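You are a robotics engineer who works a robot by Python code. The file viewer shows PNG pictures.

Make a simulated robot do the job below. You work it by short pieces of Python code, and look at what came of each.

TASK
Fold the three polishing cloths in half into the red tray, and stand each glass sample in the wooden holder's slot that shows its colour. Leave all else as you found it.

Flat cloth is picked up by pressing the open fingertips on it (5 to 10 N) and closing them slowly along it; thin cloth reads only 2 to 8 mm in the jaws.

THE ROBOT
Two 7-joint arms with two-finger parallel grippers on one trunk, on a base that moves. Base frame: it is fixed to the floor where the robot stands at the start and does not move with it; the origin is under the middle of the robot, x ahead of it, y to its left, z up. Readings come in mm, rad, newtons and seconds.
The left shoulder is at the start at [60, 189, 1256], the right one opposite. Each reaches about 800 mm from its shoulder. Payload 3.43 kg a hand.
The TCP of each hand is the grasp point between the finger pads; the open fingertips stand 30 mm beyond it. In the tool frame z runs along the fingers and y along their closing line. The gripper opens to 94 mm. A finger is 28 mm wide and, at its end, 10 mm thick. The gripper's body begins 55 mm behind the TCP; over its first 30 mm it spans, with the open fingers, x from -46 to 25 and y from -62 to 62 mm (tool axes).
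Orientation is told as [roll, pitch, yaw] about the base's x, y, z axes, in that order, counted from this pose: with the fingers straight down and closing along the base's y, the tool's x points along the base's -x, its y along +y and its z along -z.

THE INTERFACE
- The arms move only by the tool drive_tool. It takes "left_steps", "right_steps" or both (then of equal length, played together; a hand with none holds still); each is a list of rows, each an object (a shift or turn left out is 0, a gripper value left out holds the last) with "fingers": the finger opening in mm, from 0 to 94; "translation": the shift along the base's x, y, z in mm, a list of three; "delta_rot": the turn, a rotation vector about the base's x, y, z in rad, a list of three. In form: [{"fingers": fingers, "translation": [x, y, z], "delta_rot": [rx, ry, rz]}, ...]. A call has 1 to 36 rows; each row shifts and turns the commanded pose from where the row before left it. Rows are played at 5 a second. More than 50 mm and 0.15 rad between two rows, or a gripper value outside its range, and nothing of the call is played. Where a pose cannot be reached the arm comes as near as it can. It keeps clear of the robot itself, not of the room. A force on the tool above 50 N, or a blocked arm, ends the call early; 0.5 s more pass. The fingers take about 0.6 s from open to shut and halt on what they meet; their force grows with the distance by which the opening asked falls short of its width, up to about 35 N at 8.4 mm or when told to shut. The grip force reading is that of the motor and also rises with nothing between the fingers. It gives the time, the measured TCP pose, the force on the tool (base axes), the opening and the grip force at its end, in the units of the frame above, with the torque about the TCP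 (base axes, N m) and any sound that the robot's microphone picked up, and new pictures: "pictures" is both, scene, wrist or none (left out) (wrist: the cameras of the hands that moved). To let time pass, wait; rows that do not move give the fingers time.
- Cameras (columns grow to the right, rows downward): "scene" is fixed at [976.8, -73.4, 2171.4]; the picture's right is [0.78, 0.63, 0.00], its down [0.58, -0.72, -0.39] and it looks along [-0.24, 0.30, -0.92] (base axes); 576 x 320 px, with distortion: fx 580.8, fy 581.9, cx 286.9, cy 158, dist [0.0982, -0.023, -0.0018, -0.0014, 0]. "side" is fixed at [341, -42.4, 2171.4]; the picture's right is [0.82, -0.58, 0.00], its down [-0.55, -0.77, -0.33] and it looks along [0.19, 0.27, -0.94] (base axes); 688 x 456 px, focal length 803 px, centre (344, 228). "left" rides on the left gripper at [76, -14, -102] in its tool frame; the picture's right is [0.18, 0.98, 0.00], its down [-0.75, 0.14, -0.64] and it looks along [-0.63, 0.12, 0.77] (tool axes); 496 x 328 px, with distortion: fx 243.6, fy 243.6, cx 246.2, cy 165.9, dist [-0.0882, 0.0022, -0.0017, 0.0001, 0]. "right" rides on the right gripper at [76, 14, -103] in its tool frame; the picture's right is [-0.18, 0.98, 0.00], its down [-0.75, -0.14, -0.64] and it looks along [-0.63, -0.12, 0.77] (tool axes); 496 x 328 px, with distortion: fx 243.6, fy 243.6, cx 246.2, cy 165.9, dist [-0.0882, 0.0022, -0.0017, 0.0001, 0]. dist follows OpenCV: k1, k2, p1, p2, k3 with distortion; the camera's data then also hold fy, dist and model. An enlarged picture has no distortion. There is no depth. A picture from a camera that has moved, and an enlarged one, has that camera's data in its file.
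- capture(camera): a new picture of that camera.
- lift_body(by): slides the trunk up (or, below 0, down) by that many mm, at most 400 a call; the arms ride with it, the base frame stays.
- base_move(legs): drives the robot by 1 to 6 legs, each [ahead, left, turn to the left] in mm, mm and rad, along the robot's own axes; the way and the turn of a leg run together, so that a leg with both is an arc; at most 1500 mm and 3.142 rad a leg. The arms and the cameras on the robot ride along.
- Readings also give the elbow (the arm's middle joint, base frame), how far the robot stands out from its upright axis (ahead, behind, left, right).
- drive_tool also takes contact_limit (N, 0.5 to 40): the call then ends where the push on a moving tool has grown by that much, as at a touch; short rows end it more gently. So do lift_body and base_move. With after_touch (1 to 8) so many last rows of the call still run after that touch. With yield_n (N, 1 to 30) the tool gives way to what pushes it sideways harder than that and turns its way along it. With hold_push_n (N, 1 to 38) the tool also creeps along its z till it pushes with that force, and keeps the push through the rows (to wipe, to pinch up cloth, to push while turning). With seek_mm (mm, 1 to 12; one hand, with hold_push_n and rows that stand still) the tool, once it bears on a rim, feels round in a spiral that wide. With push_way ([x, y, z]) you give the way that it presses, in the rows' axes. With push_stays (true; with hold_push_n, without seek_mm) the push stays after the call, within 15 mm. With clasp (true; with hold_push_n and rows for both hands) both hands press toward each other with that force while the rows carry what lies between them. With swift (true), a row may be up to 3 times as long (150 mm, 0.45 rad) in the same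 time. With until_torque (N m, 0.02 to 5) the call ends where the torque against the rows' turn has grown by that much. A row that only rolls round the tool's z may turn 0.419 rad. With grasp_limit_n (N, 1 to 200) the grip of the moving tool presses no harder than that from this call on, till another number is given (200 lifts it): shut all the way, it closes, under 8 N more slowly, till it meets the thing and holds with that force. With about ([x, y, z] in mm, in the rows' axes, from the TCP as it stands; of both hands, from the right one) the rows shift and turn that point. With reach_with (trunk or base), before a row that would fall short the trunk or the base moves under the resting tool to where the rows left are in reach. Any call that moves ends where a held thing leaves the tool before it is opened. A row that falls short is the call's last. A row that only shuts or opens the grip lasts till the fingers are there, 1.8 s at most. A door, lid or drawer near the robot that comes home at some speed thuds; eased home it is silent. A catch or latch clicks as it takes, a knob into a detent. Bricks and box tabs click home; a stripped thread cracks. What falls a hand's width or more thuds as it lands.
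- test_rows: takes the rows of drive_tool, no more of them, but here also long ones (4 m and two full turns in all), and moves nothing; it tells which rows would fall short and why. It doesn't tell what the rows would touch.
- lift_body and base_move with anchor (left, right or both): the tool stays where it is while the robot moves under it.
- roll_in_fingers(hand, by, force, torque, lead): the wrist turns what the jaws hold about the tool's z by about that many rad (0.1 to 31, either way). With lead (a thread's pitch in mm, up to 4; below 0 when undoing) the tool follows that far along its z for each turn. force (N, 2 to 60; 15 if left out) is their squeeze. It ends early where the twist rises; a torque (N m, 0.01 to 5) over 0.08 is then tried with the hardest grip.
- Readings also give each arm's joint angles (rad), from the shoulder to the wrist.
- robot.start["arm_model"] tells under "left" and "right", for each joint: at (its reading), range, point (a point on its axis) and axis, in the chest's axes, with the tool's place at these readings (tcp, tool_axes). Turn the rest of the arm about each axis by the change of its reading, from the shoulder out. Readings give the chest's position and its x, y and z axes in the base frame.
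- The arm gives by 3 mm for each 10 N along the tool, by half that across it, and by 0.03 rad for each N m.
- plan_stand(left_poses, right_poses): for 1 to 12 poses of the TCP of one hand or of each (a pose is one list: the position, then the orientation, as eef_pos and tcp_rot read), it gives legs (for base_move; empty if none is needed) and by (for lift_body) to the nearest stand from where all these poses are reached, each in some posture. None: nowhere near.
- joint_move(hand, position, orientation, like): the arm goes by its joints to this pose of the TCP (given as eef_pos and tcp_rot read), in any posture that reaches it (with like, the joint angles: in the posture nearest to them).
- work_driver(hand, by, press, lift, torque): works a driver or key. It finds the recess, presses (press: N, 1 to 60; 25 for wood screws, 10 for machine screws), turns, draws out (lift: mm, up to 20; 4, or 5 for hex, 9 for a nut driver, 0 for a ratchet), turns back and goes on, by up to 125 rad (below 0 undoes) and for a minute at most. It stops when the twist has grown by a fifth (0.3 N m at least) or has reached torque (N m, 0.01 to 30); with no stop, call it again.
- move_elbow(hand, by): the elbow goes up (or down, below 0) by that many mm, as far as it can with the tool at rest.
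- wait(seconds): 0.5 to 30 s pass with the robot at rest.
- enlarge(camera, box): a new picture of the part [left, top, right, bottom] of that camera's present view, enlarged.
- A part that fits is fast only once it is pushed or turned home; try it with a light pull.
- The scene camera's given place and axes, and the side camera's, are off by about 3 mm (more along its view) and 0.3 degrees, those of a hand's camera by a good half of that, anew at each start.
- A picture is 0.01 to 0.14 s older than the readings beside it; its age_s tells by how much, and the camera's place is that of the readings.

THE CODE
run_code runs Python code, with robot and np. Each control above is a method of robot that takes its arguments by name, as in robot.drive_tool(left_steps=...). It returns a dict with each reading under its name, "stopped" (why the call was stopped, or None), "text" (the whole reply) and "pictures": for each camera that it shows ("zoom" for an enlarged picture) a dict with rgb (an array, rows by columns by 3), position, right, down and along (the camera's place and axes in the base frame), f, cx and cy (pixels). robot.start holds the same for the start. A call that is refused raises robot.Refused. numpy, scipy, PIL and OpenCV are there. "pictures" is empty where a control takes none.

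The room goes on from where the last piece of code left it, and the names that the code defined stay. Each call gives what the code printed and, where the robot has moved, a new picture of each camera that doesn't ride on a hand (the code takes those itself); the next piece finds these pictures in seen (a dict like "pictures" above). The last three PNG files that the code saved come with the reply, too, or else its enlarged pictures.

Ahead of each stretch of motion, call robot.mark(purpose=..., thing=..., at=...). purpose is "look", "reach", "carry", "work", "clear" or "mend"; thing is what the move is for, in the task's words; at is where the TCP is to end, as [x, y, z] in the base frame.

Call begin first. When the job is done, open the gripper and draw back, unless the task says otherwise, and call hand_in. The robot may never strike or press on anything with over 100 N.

Request:
begin()

```text
The code runs in /workdir/runs/start0.
time: 0.0
left_eef_pos: [317.4, 326.5, 1083.6]
left_tcp_rot: [0.002, -0.005, 0.003]
left_contact_force: [0.0, 0.0, 0.0]
left_ft_torque: [0.0, 0.0, 0.0]
left_width: 94.1
left_finger_force: 0.0
left_joint angles: [0.49, 0.159, 0.457, 2.1, 0.002, 0.419, -0.489]
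left_elbow: [187.8, 257.1, 1522.0]
right_eef_pos: [352.7, 21.0, 1038.2]
right_tcp_rot: [0.003, -0.003, -0.005]
right_contact_force: [0.0, 0.0, 0.0]
right_ft_torque: [0.0, 0.0, 0.0]
right_width: 94.1
right_finger_force: 0.1
right_joint angles: [-0.621, 0.461, 0.396, 1.855, 0.0, 0.422, 0.627]
right_elbow: [233.1, -65.0, 1476.1]
trunk travel left (down, up): [-828.0, 162.0]
robot x, y, heading: [-0.9, 2.2, -0.004]
stands out: [400.0, 230.0, 390.0, 280.0]
chest position: [1.4, 1.2, 1255.4]
chest axes: [[1.0, 0.0, -0.0011], [0.0, 1.0, -0.001], [0.0011, 0.001, 1.0]]
at 0 s; pictures: scene, side
```

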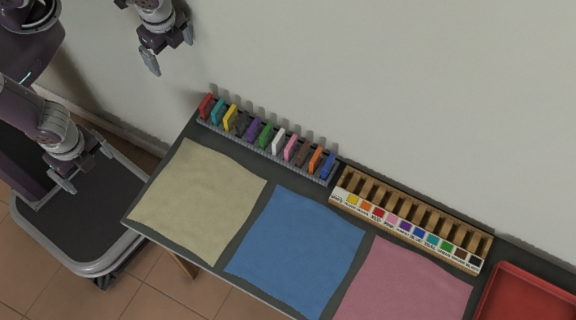

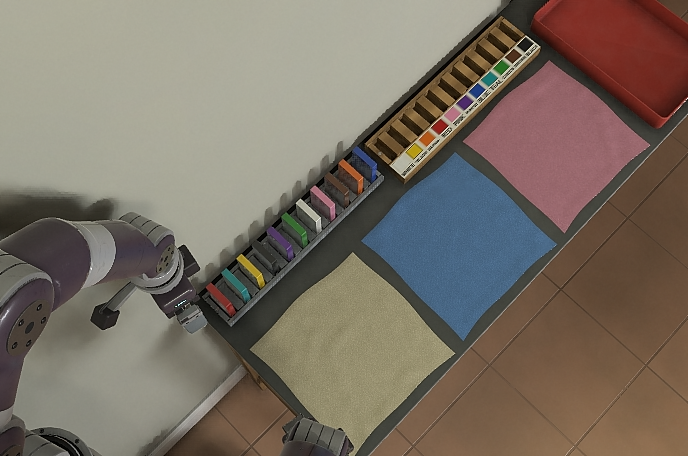

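```python
import json
print({k:(v if k not in('pictures','text') else '...') for k,v in robot.start.items()})
for k,v in robot.start['pictures'].items():
    print(k,{a:b for a,b in v.items() if a!='rgb'})
r1=robot.enlarge(camera='side',box=[190,130,400,340])
r2=robot.enlarge(camera='side',box=[350,0,560,200])
r3=robot.enlarge(camera='scene',box=[320,150,510,290])
for r in (r1,r2,r3):
    print({a:(b if a!='rgb' else b.shape) for a,b in r['pictures']['zoom'].items()})
```

```text
{'stopped': None, 'text': '...', 'time': 0.0, 'left_eef_pos': [317.4, 326.5, 1083.6], 'left_tcp_rot': [0.002, -0.005, 0.003], 'left_contact_force': [0.0, 0.0, 0.0], 'left_ft_torque': [0.0, 0.0, 0.0], 'left_width': 94.1, 'left_finger_force': 0.0, 'left_joint angles': [0.49, 0.159, 0.457, 2.1, 0.002, 0.419, -0.489], 'left_elbow': [187.8, 257.1, 1522.0], 'right_eef_pos': [352.7, 21.0, 1038.2], 'right_tcp_rot': [0.003, -0.003, -0.005], 'right_contact_force': [0.0, 0.0, 0.0], 'right_ft_torque': [0.0, 0.0, 0.0], 'right_width': 94.1, 'right_finger_force': 0.1, 'right_joint angles': [-0.621, 0.461, 0.396, 1.855, 0.0, 0.422, 0.627], 'right_elbow': [233.1, -65.0, 1476.1], 'trunk travel left (down, up)': [-828.0, 162.0], 'robot x, y, heading': [-0.9, 2.2, -0.004], 'stands out': [400.0, 230.0, 390.0, 280.0], 'chest position': [1.4, 1.2, 1255.4], 'chest axes': [[1.0, 0.0, -0.0011], [0.0, 1.0, -0.001], [0.0011, 0.001, 1.0]], 'pictures': '...', 'arm_model': {'left': {'at': [0.49044, 0.15882, 0.45745, 2.09911, 0.00262, 0.4187, -0.48887], 'range': [[-2.25147, 2.25147], [-0.31416, 2.70526], [-0.45379, 1.65806], [0.03491, 2.56563], [-2.86234, 2.86234], [-2.00713, 0.95993], [-3.00197, 3.00197]], 'point': [[58.7, 187.6, -99.3], [58.6, 187.5, 0.7], [80.5, 199.2, 157.5], [186.3, 255.6, 267.1], [245.8, 287.4, 202.8],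 [313.1, 323.4, 35.4], [313.6, 323.7, -34.6]], 'axis': [[-0.0011, -0.001, 1.0], [-0.4711, 0.8821, 0.0004], [-0.4711, 0.8821, 0.0004], [-0.4711, 0.8821, 0.0004], [-0.3656, -0.1957, 0.91], [-0.4731, 0.881, -0.0007], [-0.0082, -0.0037, 1.0]], 'slides': [False, False, False, False, False, False, False], 'tcp': [314.8, 324.2, -169.6], 'tool_axes': [[-1.0, -0.004, -0.0083], [-0.004, 1.0, 0.0036], [0.0082, 0.0037, -1.0]]}, 'right': {'at': [-0.62134, 0.46007, 0.39689, 1.85528, 0.00035, 0.42289, 0.62692], 'range': [[-2.25147, 2.25147], [-0.31416, 2.70526], [-0.45379, 1.65806], [0.03491, 2.56563], [-2.86234, 2.86234], [-2.00713, 0.95993], [-3.00197, 3.00197]], 'point': [[58.7, -190.0, -99.7], [58.6, -190.1, 0.3], [115.7, -149.2, 142.6], [231.7, -66.2, 220.6], [286.7, -26.9, 156.4], [349.1, 17.9, -10.7], [349.6, 18.2, -80.7]], 'axis': [[0.0011, 0.001, -1.0], [-0.5821, 0.8131, 0.0002], [-0.5821, 0.8131, 0.0002], [-0.5821, 0.8131, 0.0002], [0.3395, 0.2433, -0.9086], [-0.5818, 0.8133, 0.0003], [0.0063, 0.0049, -1.0]], 'slides': [False, False, False, False, False, False, False], 'tcp': [350.4, 18.9, -215.7], 'tool_axes': [[-1.0, 0.0059, -0.0063], [0.0059, 1.0, 0.005], [0.0063, 0.0049, -1.0]]}}}
scene {'position': array([ 976.8,  -73.4, 2171.4]), 'right': array([0.7757, 0.6311, 0.    ]), 'down': array([ 0.5818, -0.7152, -0.3874]), 'along': array([-0.2445,  0.3005, -0.9219]), 'f': 580.8, 'cx': 286.9, 'cy': 158.0, 'fy': 581.9, 'dist': array([ 0.0982, -0.023 , -0.0018, -0.0014,  0.    ]), 'model': 'radial', 'age_s': 0.075}
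right {'position': array([ 275.8,   35.4, 1140.2]), 'right': array([0.1894, 0.9819, 0.0048]), 'down': array([ 0.7496, -0.1478,  0.6453]), 'along': array([ 0.6343, -0.1187, -0.7639]), 'f': 243.6, 'cx': 246.2, 'cy': 165.9, 'fy': 243.6, 'dist': array([-0.0882,  0.0022, -0.0017,  0.0001,  0.    ]), 'model': 'radial', 'age_s': 0.077}
left {'position': array([ 239.6,  312.1, 1185.4]), 'right': array([-0.1882,  0.9822,  0.0014]), 'down': array([0.7483, 0.1425, 0.6479]), 'along': array([ 0.6361,  0.123 , -0.7617]), 'f': 243.6, 'cx': 246.2, 'cy': 165.9, 'fy': 243.6, 'dist': array([-0.0882,  0.0022, -0.0017,  0.0001,  0.    ]), 'model': 'radial', 'age_s': 0.083}
side {'position': array([ 341. ,  -42.4, 2171.4]), 'right': array([ 0.8164, -0.5775,  0.    ]), 'down': array([-0.5456, -0.7714, -0.3275]), 'along': array([ 0.1891,  0.2674, -0.9449]), 'f': 802.6, 'cx': 344.0, 'cy': 228.0, 'age_s': 0.104}
{'position': array([ 341. ,  -42.4, 2171.4]), 'right': array([ 0.8164, -0.5775,  0.    ]), 'down': array([-0.5456, -0.7714, -0.3275]), 'along': array([ 0.1891,  0.2674, -0.9449]), 'f': 1742.7, 'cx': 450.4, 'cy': 212.8, 'age_s': 0.104, 'rgb': (456, 688, 3)}
{'position': array([ 341. ,  -42.4, 2171.4]), 'right': array([ 0.8164, -0.5775,  0.    ]), 'down': array([-0.5456, -0.7714, -0.3275]), 'along': array([ 0.1891,  0.2674, -0.9449]), 'f': 1829.9, 'cx': 90.9, 'cy': 519.8, 'age_s': 0.104, 'rgb': (456, 688, 3)}
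{'position': array([ 976.8,  -73.4, 2171.4]), 'right': array([0.7757, 0.6311, 0.    ]), 'down': array([ 0.5818, -0.7152, -0.3874]), 'along': array([-0.2445,  0.3005, -0.9219]), 'f': 1334.5, 'cx': -3.3, 'cy': 18.3, 'age_s': 0.075, 'rgb': (320, 576, 3)}
at 0 s; pictures: 002_zoom.png, 003_zoom.png, 004_zoom.png
```

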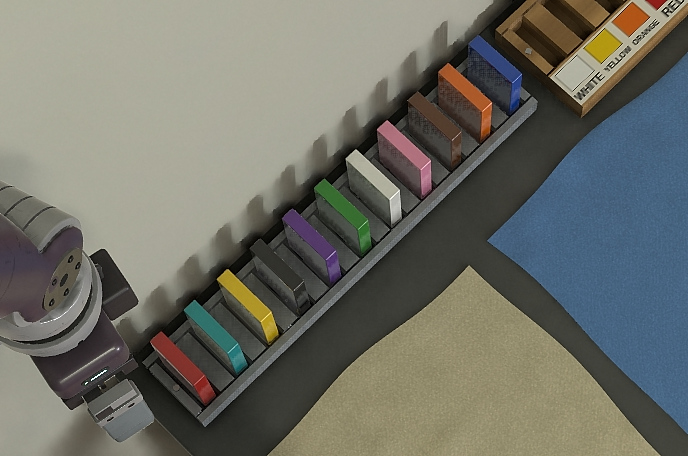

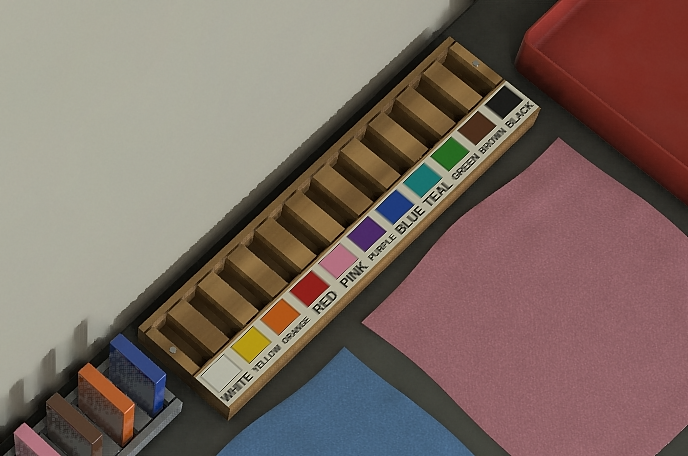

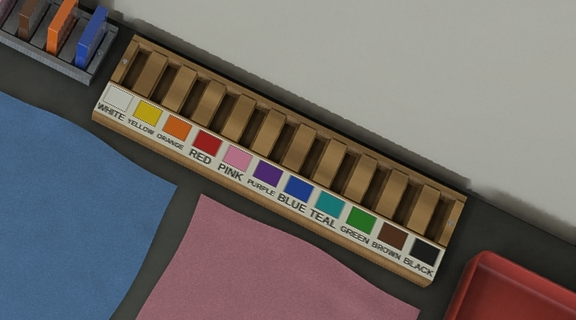

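```python
import cv2, numpy as np
from PIL import Image, ImageDraw
np.set_printoptions(precision=1,suppress=True,linewidth=150)
def ray(p,u,v):
    fx=p['f'];fy=p.get('fy',fx)
    if 'dist' in p and p['dist'] is not None:
        K=np.array([[fx,0,p['cx']],[0,fy,p['cy']],[0,0,1.]])
        x,y=cv2.undistortPoints(np.array([[[u,v]]],float),K,np.array(p['dist'],float))[0,0]
    else:
        x=(u-p['cx'])/fx;y=(v-p['cy'])/fy
    d=np.array(p['along'])+x*np.array(p['right'])+y*np.array(p['down'])
    return np.array(p['position'],float),d/np.linalg.norm(d)
def proj(p,P):
    P=np.atleast_2d(np.array(P,float))-np.array(p['position'])
    z=P@np.array(p['along']);x=P@np.array(p['right'])/z;y=P@np.array(p['down'])/z
    if 'dist' in p and p['dist'] is not None:
        k1,k2,p1,p2,k3=p['dist'];r2=x*x+y*y;k=1+k1*r2+k2*r2*r2+k3*r2**3
        x,y=x*k+2*p1*x*y+p2*(r2+2*x*x),y*k+p1*(r2+2*y*y)+2*p2*x*y
    return np.stack([p['cx']+p['f']*x,p['cy']+p.get('fy',p['f'])*y],1)
def onz(p,u,v,z):
    o,d=ray(p,u,v);return o+d*(z-o[2])/d[2]
def tri(*obs):
    A=np.zeros((3,3));b=np.zeros(3);rs=[]
    for p,u,v in obs:
        o,d=ray(p,u,v);M=np.eye(3)-np.outer(d,d);A+=M;b+=M@o;rs.append((M,o))
    P=np.linalg.solve(A,b);return P,max(np.linalg.norm(M@(P-o)) for M,o in rs)
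def zoom(cam,box):
    return robot.enlarge(camera=cam,box=box)['pictures']['zoom']
def save(p,name,s=1):
    im=Image.fromarray(p['rgb'] if isinstance(p,dict) else p)
    if s!=1: im=im.resize((int(im.width*s),int(im.height*s)),Image.BICUBIC)
    im.save(name)
def ortho(p,z,x0,x1,y0,y1,s=1.0,grid=None):
    xs=np.arange(x0,x1,1/s);ys=np.arange(y1,y0,-1/s)
    X,Y=np.meshgrid(xs,ys)
    uv=proj(p,np.stack([X.ravel(),Y.ravel(),np.full(X.size,z)],1)).astype(np.float32)
    im=cv2.remap(p['rgb'],uv[:,0].reshape(X.shape),uv[:,1].reshape(X.shape),cv2.INTER_CUBIC)
    if grid:
        im=im.copy()
        for x in np.arange(np.ceil(x0/grid)*grid,x1,grid):
            c=int((x-x0)*s);cv2.line(im,(c,0),(c,8),(255,255,0),1);cv2.putText(im,str(int(x)),(c+2,20),0,0.4,(255,255,0),1)
            for y in np.arange(np.ceil(y0/grid)*grid,y1,grid):
                cv2.circle(im,(c,int((y1-y)*s)),1,(255,255,0),-1)
        for y in np.arange(np.ceil(y0/grid)*grid,y1,grid):
            r=int((y1-y)*s);cv2.line(im,(0,r),(8,r),(255,255,0),1);cv2.putText(im,str(int(y)),(10,r+4),0,0.4,(255,255,0),1)
    return im
S0=robot.start['pictures']['side'];C0=robot.start['pictures']['scene']
pairs={'yellowTL':((251,349),(186,138)),'yellowTR':((353,253),(267,181)),'yellowBR':((455,353),(215,266)),'blueTL':((362,241),(277,184)),'blueTR':((456,152),(366,229)),'blueBL':((463,341),(224,271)),'pinkTL':((463,141),(375,235)),'pinkTR':((549,60),(473,286))}
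for k,(a,b) in pairs.items():
    print(k,tri((S0,*a),(C0,*b)))
save(robot.start['pictures']['left'],'l.png',2);save(robot.start['pictures']['right'],'r.png',2)
```

```text
yellowTL (array([358.3, 264. , 761.8]), np.float64(2.641322687244397))
yellowTR (array([606.4, 302.7, 772.2]), np.float64(1.8844335349808519))
yellowBR (array([647.6,  53.8, 764.8]), np.float64(1.007790899035078))
blueTL (array([632.5, 311.3, 775.9]), np.float64(1.6012754960726023))
blueTR (array([879.2, 353.1, 785.3]), np.float64(1.3402939349893948))
blueBL (array([672.4,  60.6, 763.6]), np.float64(0.9863766043265974))
pinkTL (array([904.9, 360.3, 781.6]), np.float64(2.803460094734368))
pinkTR (array([1153.5,  403.8,  780.1]), np.float64(0.4452554402619382))
at 0 s; pictures: l.png, r.png
```

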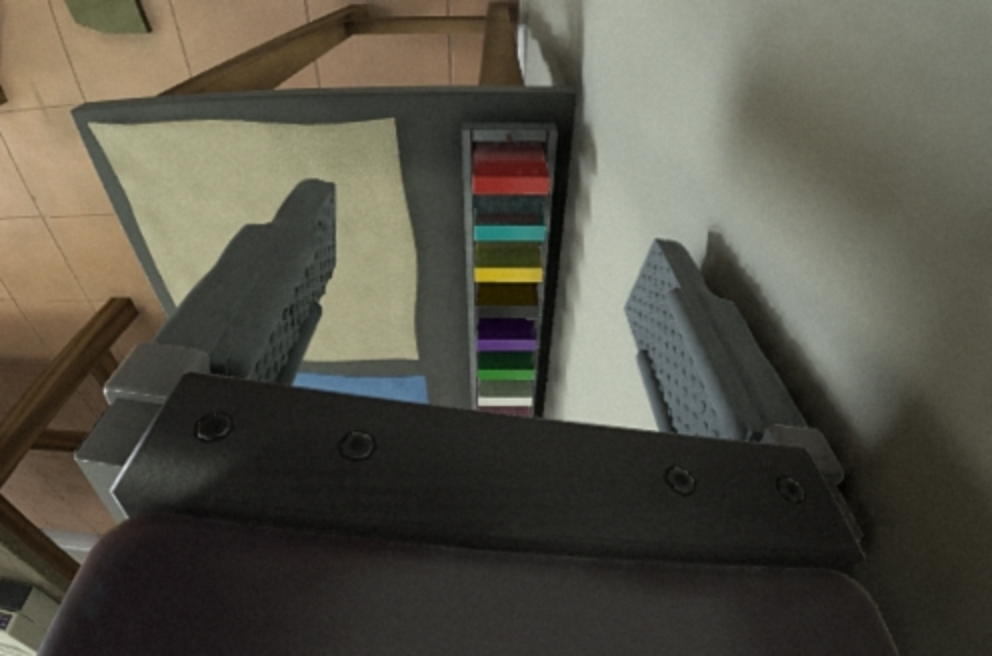

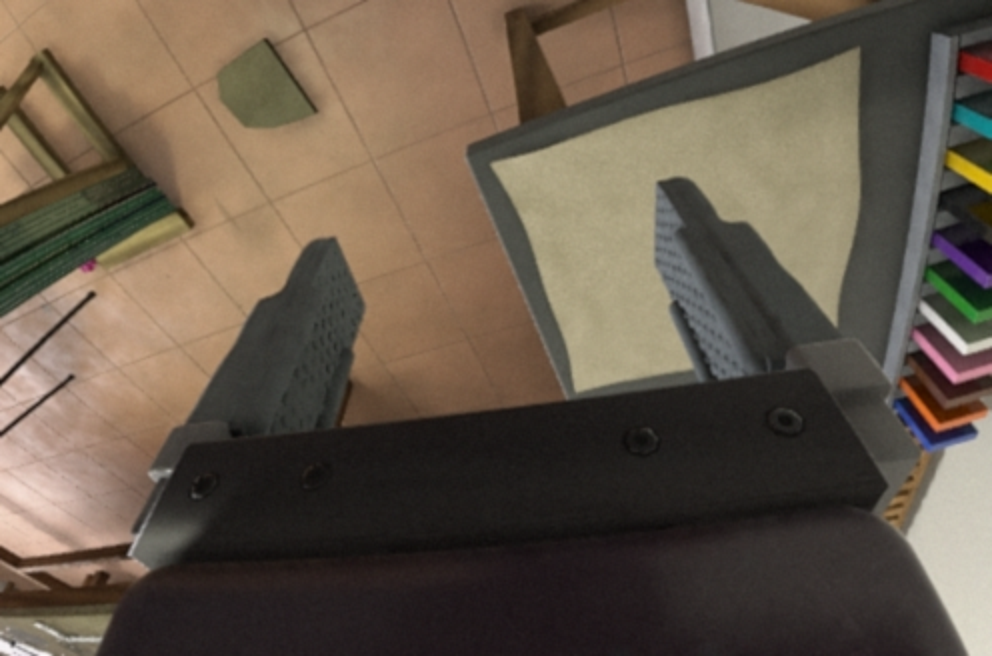

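```python
save(ortho(S0,770,200,1600,-300,650,0.9,100),'o1.png')
save(ortho(C0,770,200,1600,-300,650,0.9,100),'o2.png')
save(ortho(C0,0,-600,1600,-800,650,0.5,200),'o3.png')
```

```text
at 0 s; pictures: o1.png, o2.png, o3.png
```

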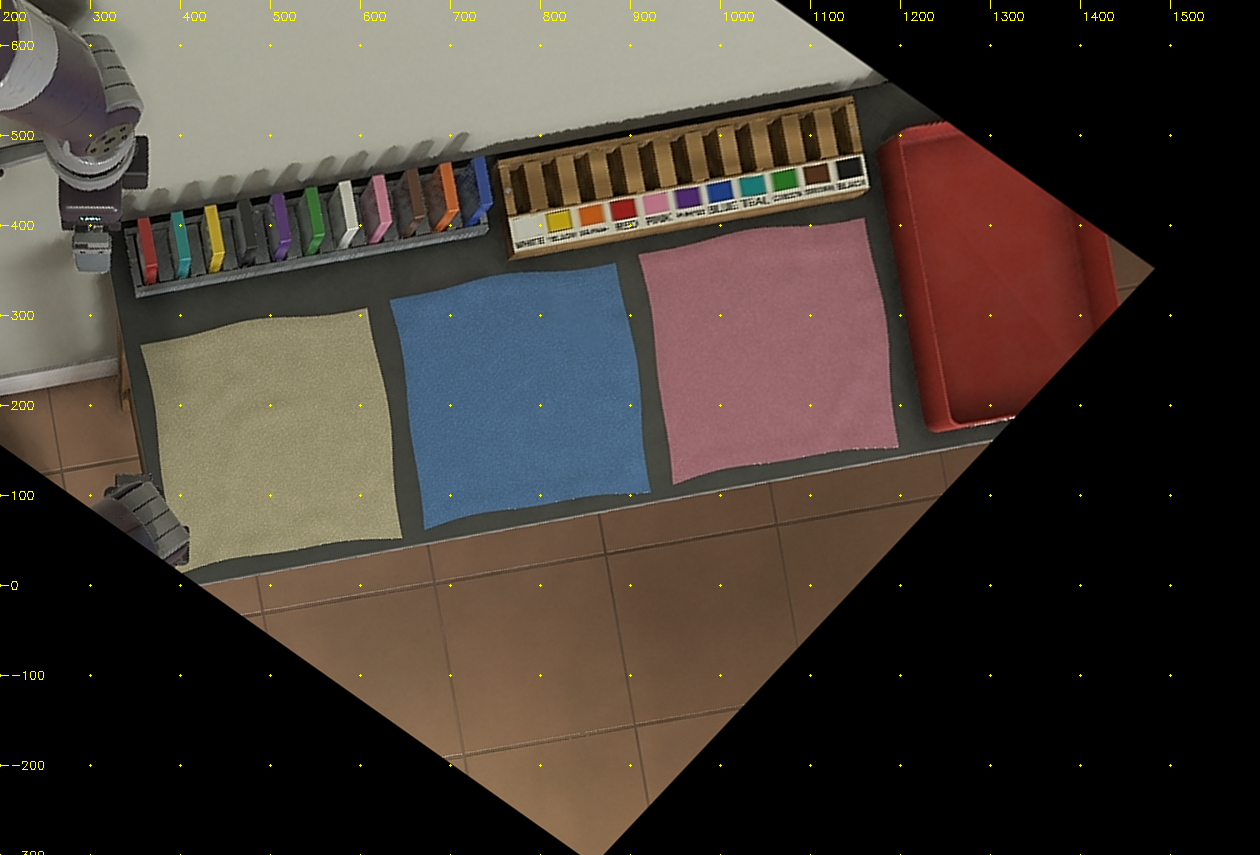

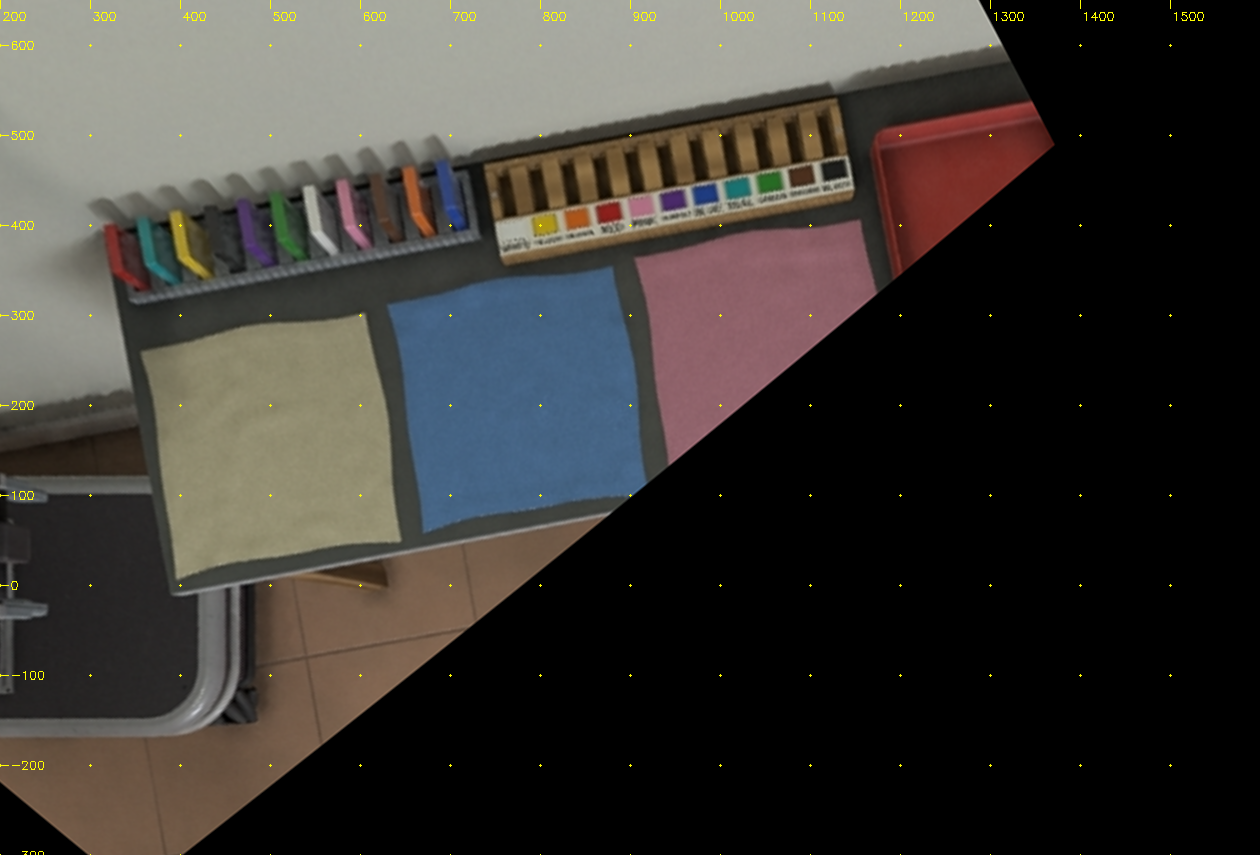

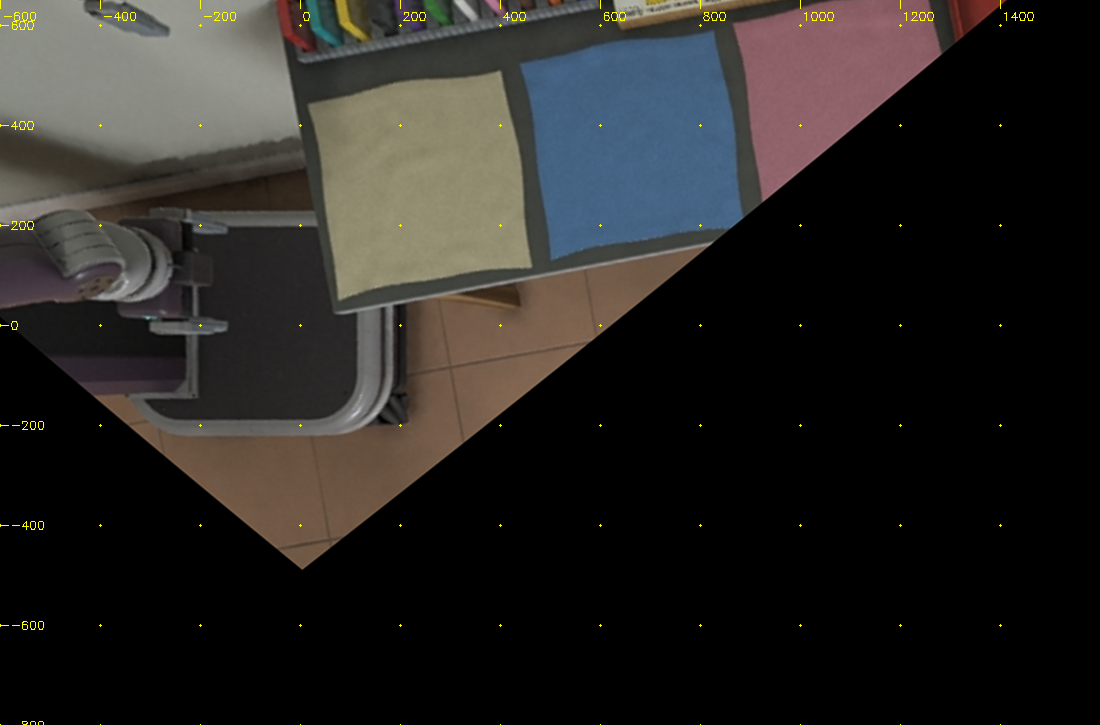

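```python
Z={}
Z['s_r1']=zoom('side',[195,255,310,331])
Z['s_r2']=zoom('side',[310,135,425,211])
Z['s_h2']=zoom('side',[445,10,560,86])
for k in Z: save(Z[k],k+'.png',1.5)
```

```text
at 0 s; pictures: s_r1.png, s_r2.png, s_h2.png
```

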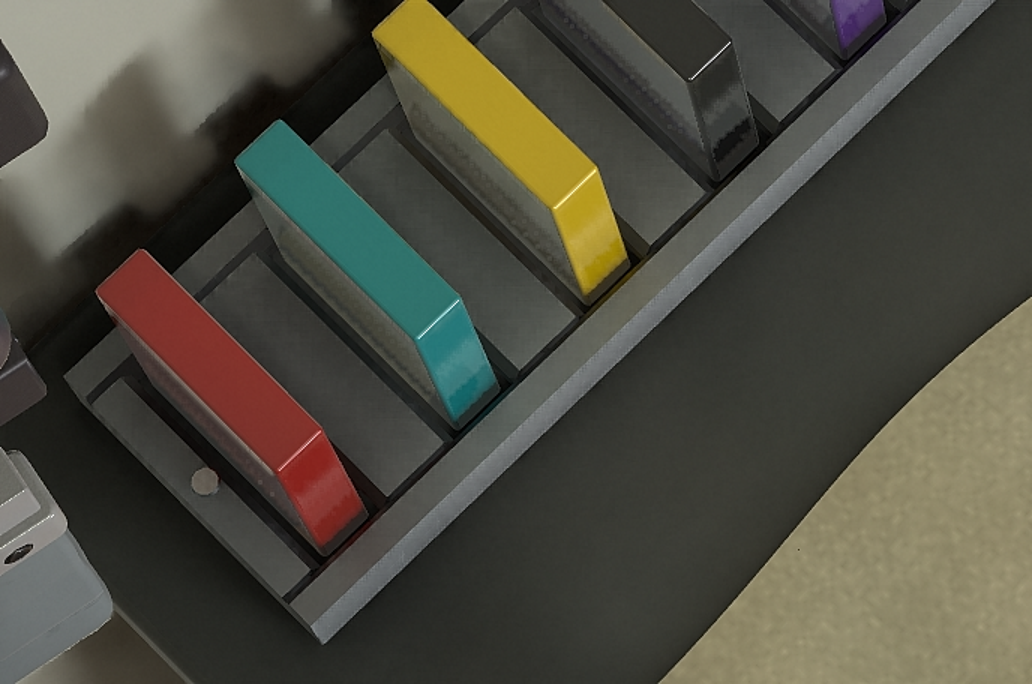

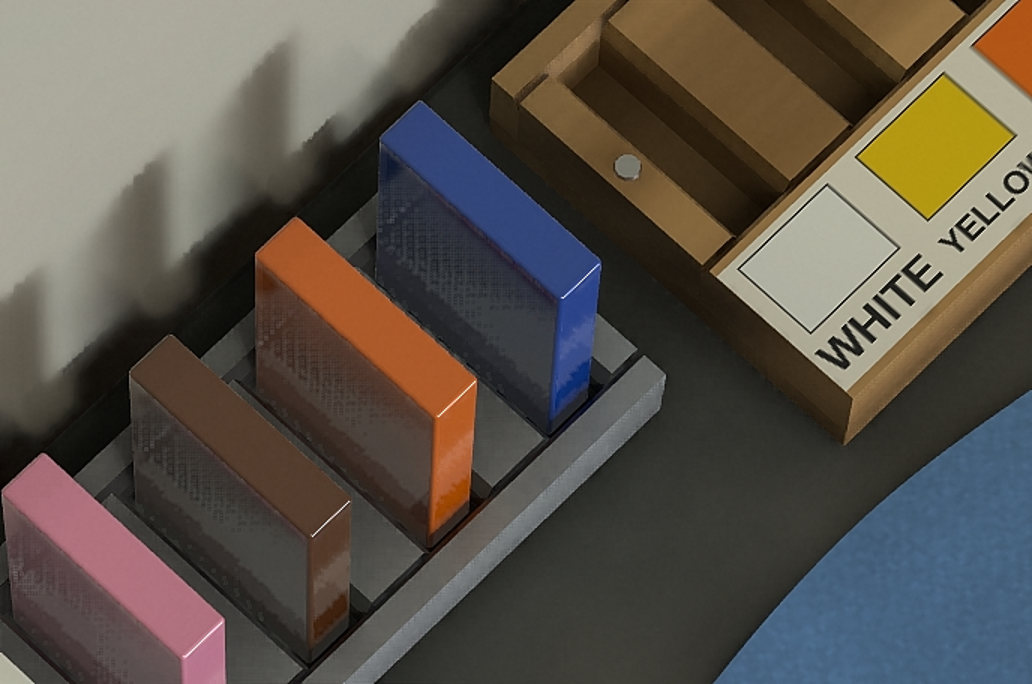

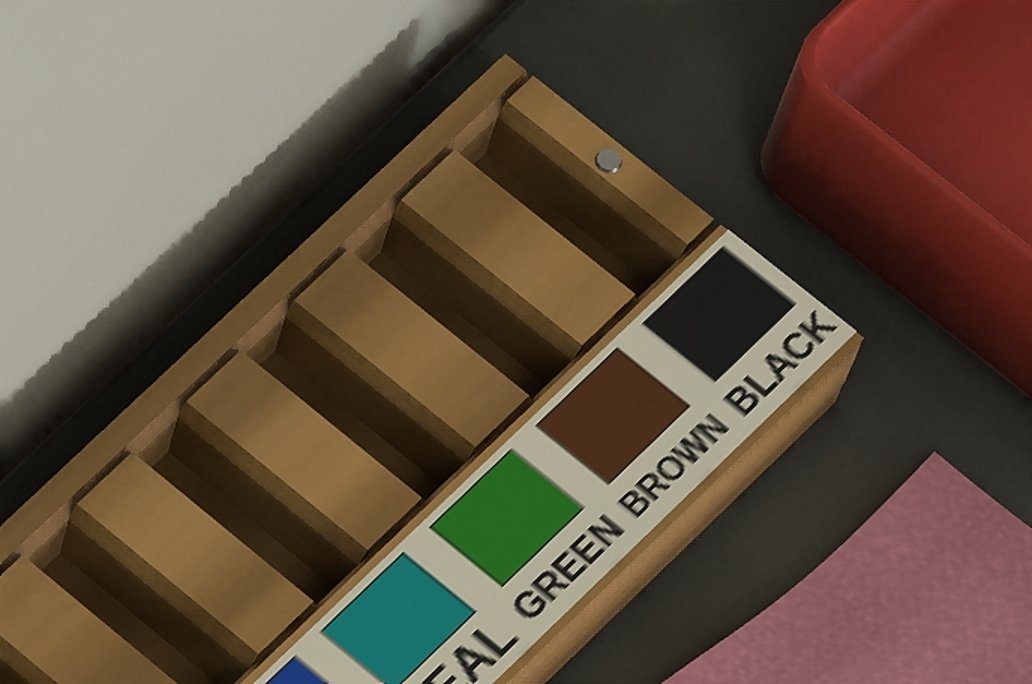

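```python
Z['c_r1']=zoom('scene',[180,85,288,145])
Z['c_r2']=zoom('scene',[290,145,398,211])
Z['c_h2']=zoom('scene',[415,210,535,280])
for k in ['c_r1','c_r2','c_h2']: save(Z[k],k+'.png',2)
```

```text
at 0 s; pictures: c_r1.png, c_r2.png, c_h2.png
```

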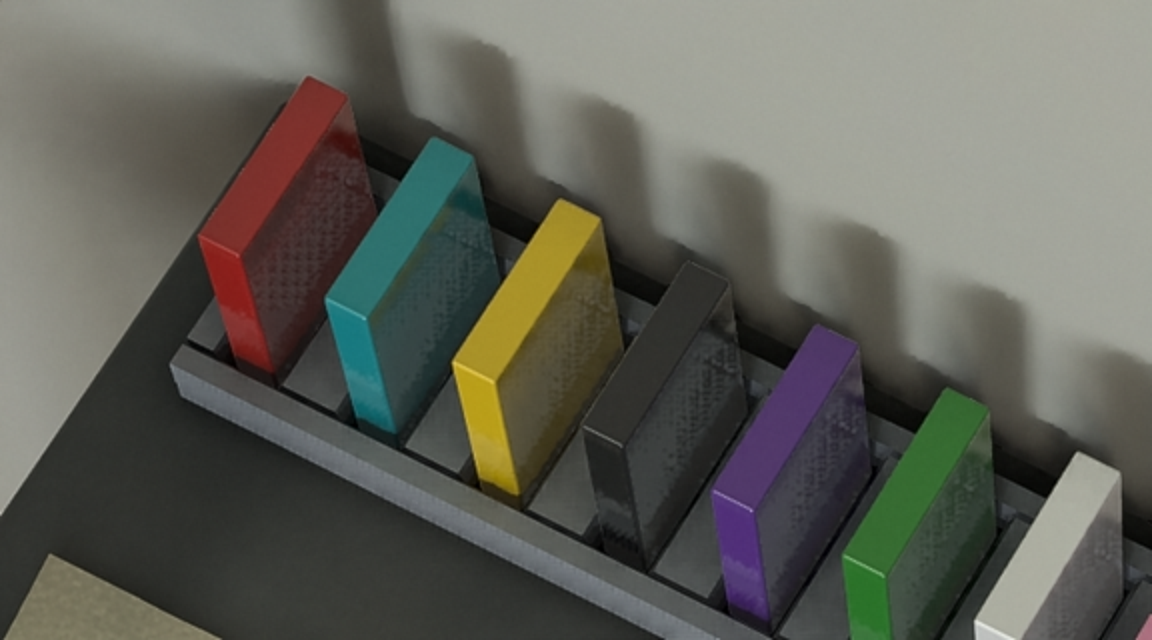

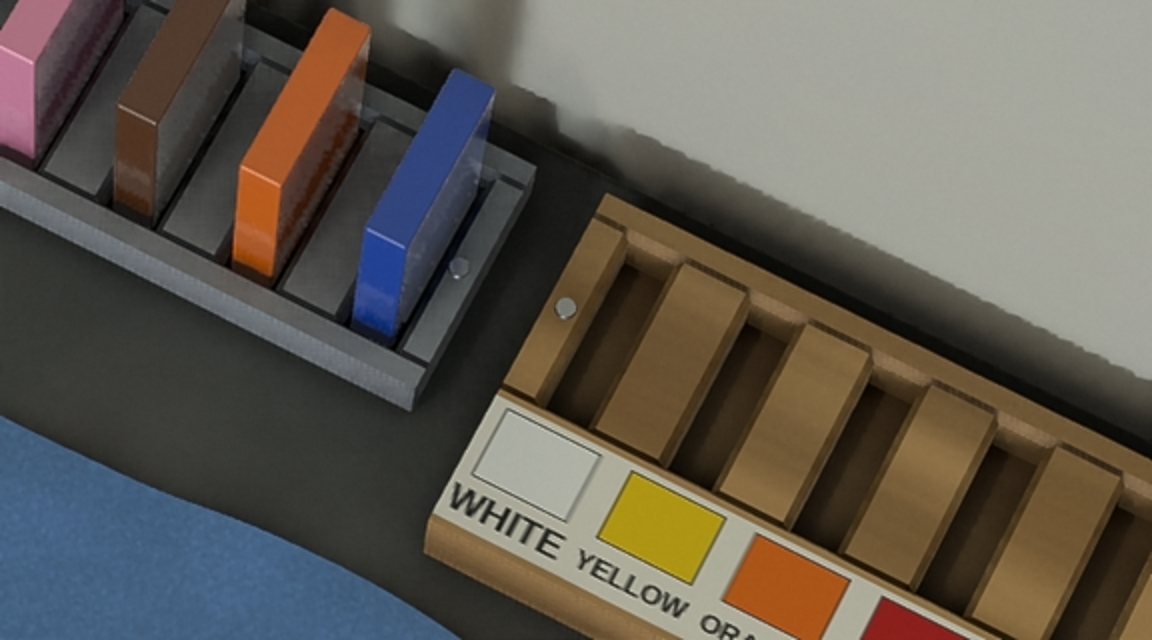

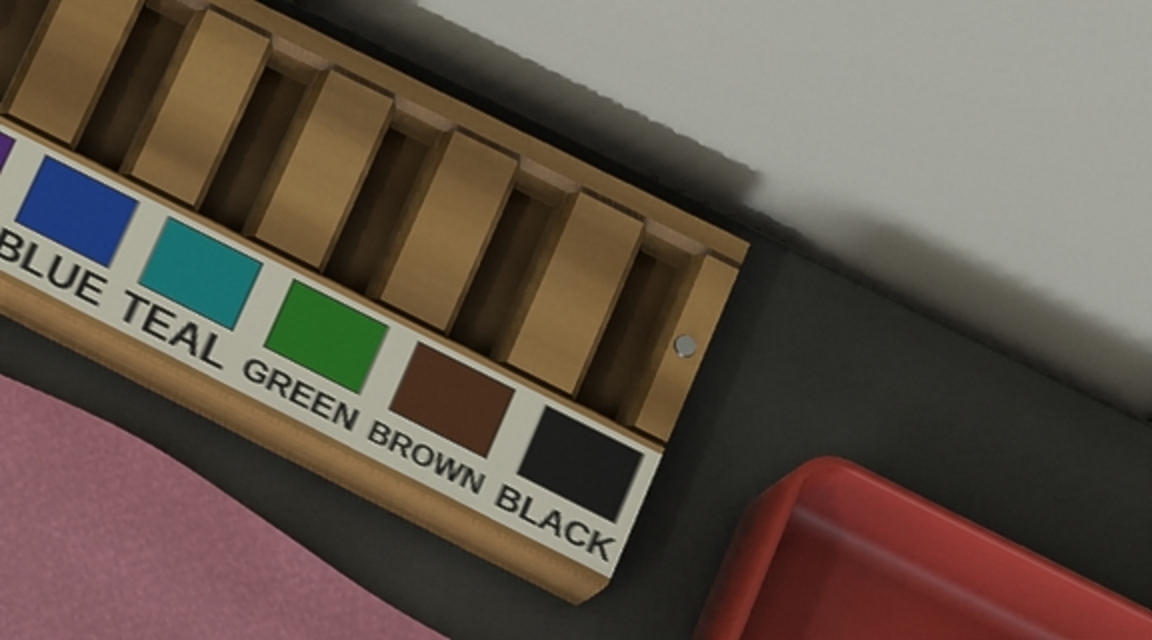

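```python
def O(k,u,v,s): return (Z[k],(u+.5)/s-.5,(v+.5)/s-.5)
obs={}
def add(name,*l):
    obs.setdefault(name,[]).extend(l)
for n,a,b in [('redBL',(97,291),(308,75)),('redBR',(142,249),(348,95)),('redFR',(322,429),(239,254)),('redFL',(277,472),(199,236)),
 ('tealBL',(235,161),(434,137)),('tealBR',(280,120),(474,156)),('tealFR',(460,297),(366,318)),('tealFL',(416,339),(326,299)),
 ('yelBL',(373,35),(561,198)),('yelFR',(597,167),(494,380)),('yelFL',(555,209),(454,362)),('rackFLb',(324,644),(181,396))]:
    add(n,O('s_r1',*a,1.5),O('c_r1',*b,2))
for n,a,b in [('blueBL',(380,139),(455,68)),('blueBR',(421,100),(495,87)),('blueFR',(601,262),(405,248)),('blueFL',(561,299),(366,229)),
 ('orBL',(256,255),(331,8)),('orBR',(297,217),(371,27)),('orFR',(477,381),(280,185)),('orFL',(437,418),(240,166)),('brFR',(351,500),(157,123)),('brFL',(311,538),(117,104)),
 ('rackFRt',(666,376),(415,390)),('rackFRb',(660,408),(411,410)),('hscrewL',(627,166),(565,307)),('hFLt',(851,394),(430,516)),('hFLb',(845,444),(425,552)),('hBLt',(492,80),(607,193)),
 ('swYBL',(857,156),(632,471)),('swYBR',(945,72),(726,517)),('swYFR',(1016,137),(692,584)),('swYFL',(928,220),(598,537))]:
    add(n,O('s_r2',*a,1.5),O('c_r2',*b,2))
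for n,a,b in [('hscrewR',(608,160),(685,345)),('hBRt',(506,54),(750,243)),('hFRt',(862,336),(609,583)),('hFRb',(836,398),(578,604)),
 ('swKBL',(643,322),(545,406)),('swKBR',(725,246),(643,453)),('swKFR',(796,303),(615,522)),('swKFL',(715,381),(517,474)),
 ('swGBL',(430,524),(295,279)),('swGBR',(512,449),(389,325)),('swGFR',(584,509),(359,393)),('swGFL',(503,586),(264,346))]:
    add(n,O('s_h2',*a,1.5),O('c_h2',*b,2))
for n,l in obs.items():
    P,e=tri(*l);print(n,P,round(e,1))
Z['l1']=zoom('left',[190,35,320,125]);Z['r1']=zoom('right',[400,5,496,70]);Z['r2']=zoom('right',[390,150,496,230])
for k in ['l1','r1','r2']: save(Z[k],k+'.png',2)
```

```text
redBL [352.1 377.7 847.4] 3.1
redBR [363.4 379.6 847.7] 3.1
redFR [372.4 330.5 848.1] 2.9
redFL [361.  328.6 846.7] 3.1
tealBL [387.1 384.2 847.4] 3.1
tealBR [398.5 385.9 848.3] 3.0
tealFR [407.6 336.9 848.3] 3.0
tealFL [396.4 335.  847.4] 3.0
yelBL [422.2 390.4 848. ] 2.7
yelFR [442.7 343.1 849.6] 2.7
yelFL [431.7 341.1 848.5] 2.8
rackFLb [351.1 316.3 766.8] 3.1
blueBL [702.2 440.5 852.8] 2.1
blueBR [713.5 442.3 854.1] 2.1
blueFR [722.5 393.3 853.2] 2.0
blueFL [711.5 391.6 852.2] 2.1
orBL [667.4 434.1 852.6] 2.3
orBR [678.7 436.  853.1] 2.2
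orFR [687.5 387.  852.7] 1.9
orFL [676.4 384.9 852.6] 2.1
brFR [652.6 381.  851.9] 1.9
brFL [641.5 378.8 852. ] 2.1
rackFRt [736.6 385.6 790.2] 2.0
rackFRb [736.2 386.  773. ] 1.8
hscrewL [754.7 424.9 801.2] 2.1
hFLt [762.3 357.3 800.6] 1.9
hFLb [763.  357.1 773.1] 1.8
hBLt [743.7 457.8 799.6] 1.9
swYBL [795.2 399.4 801.1] 1.8
swYBR [821.4 404.1 802.1] 1.6
swYFR [825.2 384.5 800.4] 1.4
swYFL [799.  379.8 799.9] 1.6
hscrewR [1128.   493.1  803.9] 0.8
hBRt [1126.8  527.3  804. ] 0.7
hFRt [1146.   427.5  802.5] 0.4
hFRb [1145.7  427.   777.7] 0.6
swKBL [1108.4  456.7  803.7] 1.1
swKBR [1134.5  461.1  805. ] 0.6
swKFR [1138.6  441.5  804.1] 0.6
swKFL [1112.4  436.9  802.8] 0.7
swGBL [1039.3  444.4  803.2] 1.2
swGBR [1065.1  448.8  803.9] 0.7
swGFR [1069.   428.7  803.1] 0.6
swGFL [1042.9  424.   802.8] 0.9
at 0 s; pictures: l1.png, r1.png, r2.png
```

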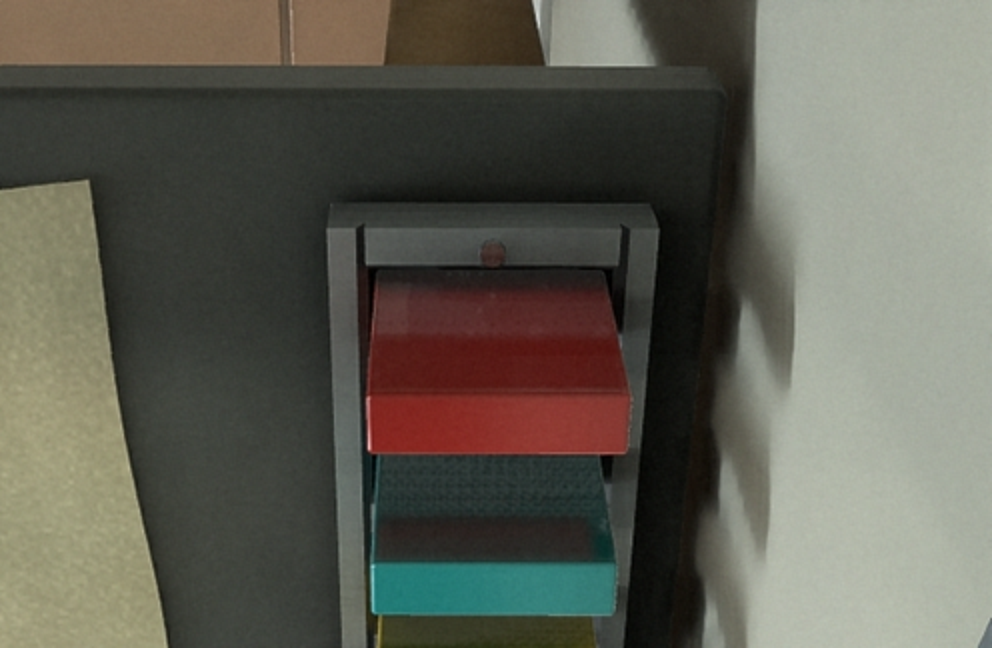

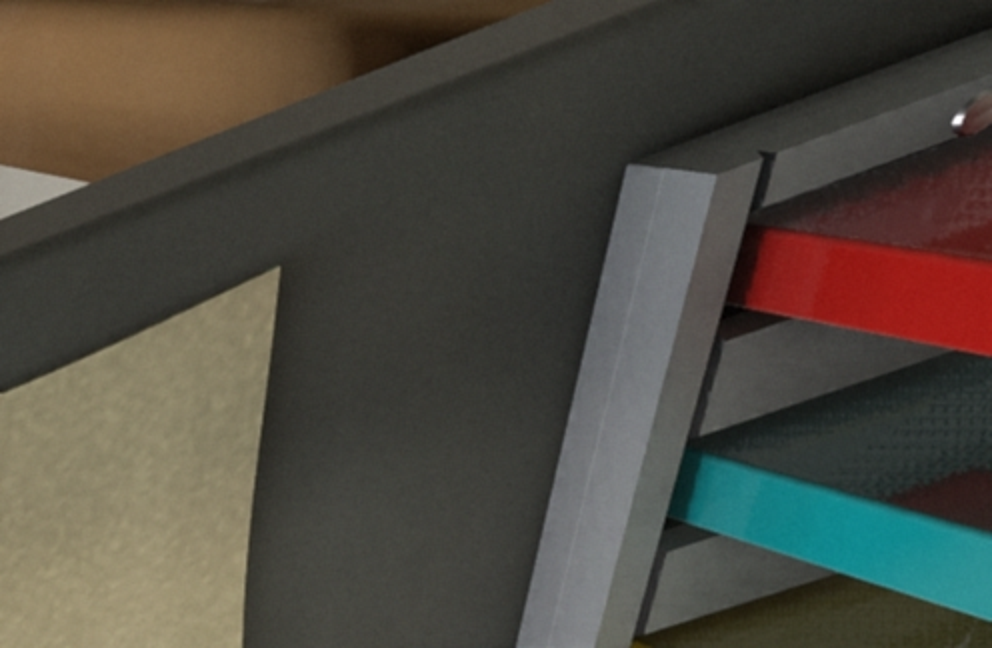

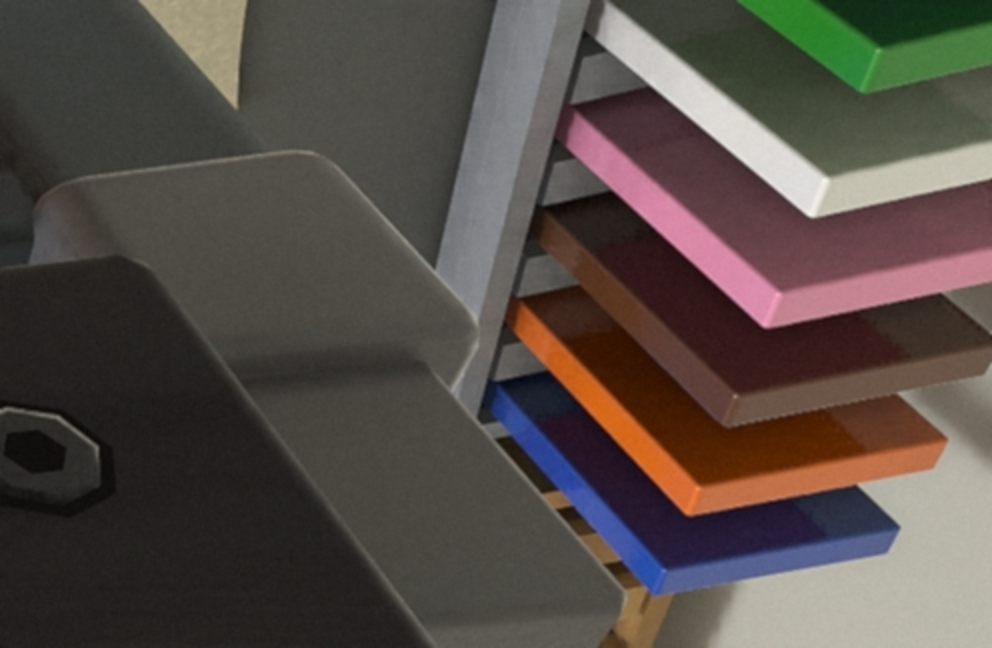

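```python
for n,a in [('redFL',(367,395)),('redBL',(632,396)),('redFR',(368,452)),('redBR',(629,453)),('tealFL',(371,562)),('tealBL',(616,563)),('tealFR',(372,614)),('tealBR',(613,615)),('rackFLb',(330,204)),('rackFLt',(328,228)),('clYTL',(90,180))]:
    add(n,O('l1',*a,2))
for n,a in [('rackFLb',(627,164)),('rackFLt',(717,175)),('clYTL',(280,266))]: add(n,O('r1',*a,2))
for n,a in [('blueFL',(667,569)),('blueFR',(659,594)),('blueBL',(900,527)),('blueBR',(889,551)),('orFL',(697,488)),('orFR',(690,515)),('orBL',(947,440)),('orBR',(936,465)),('brFL',(737,396)),('brFR',(729,425))]: add(n,O('r2',*a,2))
add('clYTL',O('c_r1',50,554,2)); add('rackFLt',O('c_r1',171,364,2))
from scipy.optimize import least_squares
from scipy.spatial.transform import Rotation as R
def camname(p):
    for k,v in robot.start['pictures'].items():
        if np.linalg.norm(v['position']-p['position'])<2: return k
def corr(p,c):
    q=dict(p);Rm=R.from_rotvec(c[3:]).as_matrix();q['position']=p['position']+c[:3]
    for a in('right','down','along'): q[a]=Rm@p[a]
    return q
names=list(obs);cams=['side','scene','left','right']
P0=np.array([tri(*obs[n])[0] for n in names])
groups=[[n for n in names if n[:-2] in('red','teal','yel','blue','or','br')],[n for n in names if n.startswith('sw')],['rackFLb','rackFRb','hFLb','hFRb'],['hFLt','hBLt','hBRt','hFRt'],['hscrewL','hscrewR']]
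def res(x):
    C=dict(zip(cams,x[:24].reshape(4,6)));P=x[24:].reshape(-1,3);r=[]
    for i,n in enumerate(names):
        for p,u,v in obs[n]:
            r+=list((proj(corr(p,C[camname(p)]),P[i])[0]-[u,v])/1.0)
    for k in cams:
        s=(3,0.005) if k in('side','scene') else (3,0.006)
        r+=list(C[k][:3]/s[0])+list(C[k][3:]/s[1])
    for g in groups:
        z=np.array([P[names.index(n),2] for n in g]);r+=list((z-z.mean())/0.4)
    return np.array(r)
sol=least_squares(res,np.r_[np.zeros(24),P0.ravel()],x_scale=np.r_[np.tile([1,1,1,.001,.001,.001],4),np.ones(P0.size)])
CC=dict(zip(cams,sol.x[:24].reshape(4,6)));PT=dict(zip(names,sol.x[24:].reshape(-1,3)))
for k in cams: print(k,CC[k][:3],CC[k][3:]*1000)
print(np.sqrt(np.mean(sol.fun**2)))
d=PT['hscrewR']-PT['hscrewL'];print('holder ang',np.degrees(np.arctan2(d[1],d[0])),np.linalg.norm(d))
d=PT['blueFR']-PT['redFR'];print('rack ang',np.degrees(np.arctan2(d[1],d[0])),np.linalg.norm(d))
d=PT['hFRt']-PT['hFLt'];TH=np.arctan2(d[1],d[0]);print(TH,np.degrees(TH))
U=np.array([np.cos(TH),np.sin(TH),0]);V=np.array([-np.sin(TH),np.cos(TH),0]);W=np.array([0,0,1.]);RT=np.stack([U,V,W],1)
T=lambda P:np.array(P)@RT
B=lambda *a:RT@np.array(a if len(a)==3 else a[0],float)
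for n in names: print(n,T(PT[n]))
```

```text
side [ 2.6  1.  -1.5] [ 0.3 -1.7  2.7]
scene [-1.7 -0.9  2.6] [ 3.9  6.7 -2.2]
left [ 0.2 -0.5  0.5] [-3.5  5.1 -2. ]
right [-1.1  0.3 -1.6] [-0.8  4.6  3.6]
0.3805280906570449
holder ang 10.457349161764753 372.7300126648873
rack ang 10.469608472552498 347.91488995999487
0.18176568378082847 10.414406540950992
redBL [416.7 300.4 882.5]
redBR [427.9 300.5 882.5]
redFR [428.  251.4 882.7]
redFL [416.8 251.3 882.6]
tealBL [451.4 300.4 882.4]
tealBR [462.7 300.4 882.6]
tealFR [462.8 251.5 882.7]
tealFL [451.6 251.5 882.5]
yelBL [486.2 300.2 882.5]
yelFR [497.6 251.7 882.7]
yelFL [486.7 251.4 882.6]
rackFLb [405.3 241.1 806.1]
blueBL [764.7 300.4 882.6]
blueBR [776.1 300.8 882.6]
blueFR [775.9 251.7 882.7]
blueFL [764.9 251.7 882.5]
orBL [730.1 300.3 882.6]
orBR [741.2 300.7 882.5]
orFR [741.  251.5 882.7]
orFL [730.1 251.3 882.5]
brFR [706.2 251.7 882.6]
brFL [695.3 251.4 882.6]
rackFRt [787.9 241.5 822.1]
rackFRb [787.5 241.6 806.1]
hscrewL [812.5 276.4 831.9]
hFLt [807.9 209.9 831.3]
hFLb [808.2 209.1 806.1]
hBLt [807.6 309.7 831.1]
swYBL [847.  244.6 831.8]
swYBR [873.3 244.7 831.8]
swYFR [873.  224.6 831.7]
swYFL [846.9 224.7 831.7]
hscrewR [1185.3  276.7  831.9]
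hBRt [1190.5  310.1  831.2]
hFRt [1190.6  209.9  831.1]
hFRb [1190.5  209.7  806.2]
swKBL [1159.8  245.1  831.8]
swKBR [1186.4  244.9  831.9]
swKFR [1186.4  225.   831.8]
swKFL [1159.8  224.9  831.7]
swGBL [1090.8  245.3  831.8]
swGBR [1116.7  245.   831.8]
swGFR [1116.6  224.7  831.8]
swGFL [1090.5  224.7  831.7]
rackFLt [405.3 241.3 823.2]
clYTL [400.5 189.5 806.8]
at 0 s; pictures: none, as the robot has not moved
```

```python
for n in ['rackFLb','rackFLt','clYTL','blueFL','redFL']:
    l=obs[n]
    import itertools
    for a,b in itertools.combinations(l,2):
        P,e=tri(a,b);print(n,camname(a[0]),camname(b[0]),P,round(e,1))
SC=corr(S0,CC['side']);CCs=corr(C0,CC['scene'])
def orthoT(p,z,u0,u1,v0,v1,s=1.0,grid=None):
    q=dict(p)
    for a in('position','right','down','along'): q[a]=np.array(p[a])@RT
    return ortho(q,z,u0,u1,v0,v1,s,grid)
save(orthoT(SC,806,300,1600,-300,450,0.9,50),'o1.png')
save(orthoT(CCs,806,300,1600,-300,450,0.9,50),'o2.png')
```

```text
rackFLb side scene [351.1 316.3 766.8] 3.1
rackFLb side left [352.8 310.1 813. ] 3.1
rackFLb side right [353.9 305.6 815.4] 3.3
rackFLb scene left [361.7 309.8 788.2] 2.7
rackFLb scene right [362.8 308.2 802.7] 6.0
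rackFLb left right [358.5 312.4 805. ] 1.0
rackFLt left right [358.2 312.7 822.2] 1.2
rackFLt left scene [361.4 310.1 805.3] 2.8
rackFLt right scene [362.7 308.2 820.3] 6.1
clYTL left right [363.1 260.8 805. ] 0.9
clYTL left scene [366.5 256.8 789.1] 2.0
clYTL right scene [367.2 257.1 801.5] 5.9
blueFL side scene [711.5 391.6 852.2] 2.1
blueFL side right [701.9 379.7 890.8] 1.7
blueFL scene right [715.4 383.  882.8] 4.6
redFL side scene [361.  328.6 846.7] 3.1
redFL side left [361.7 321.9 889.2] 2.4
redFL scene left [371.4 322.1 867.2] 2.9
at 0 s; pictures: o1.png, o2.png
```

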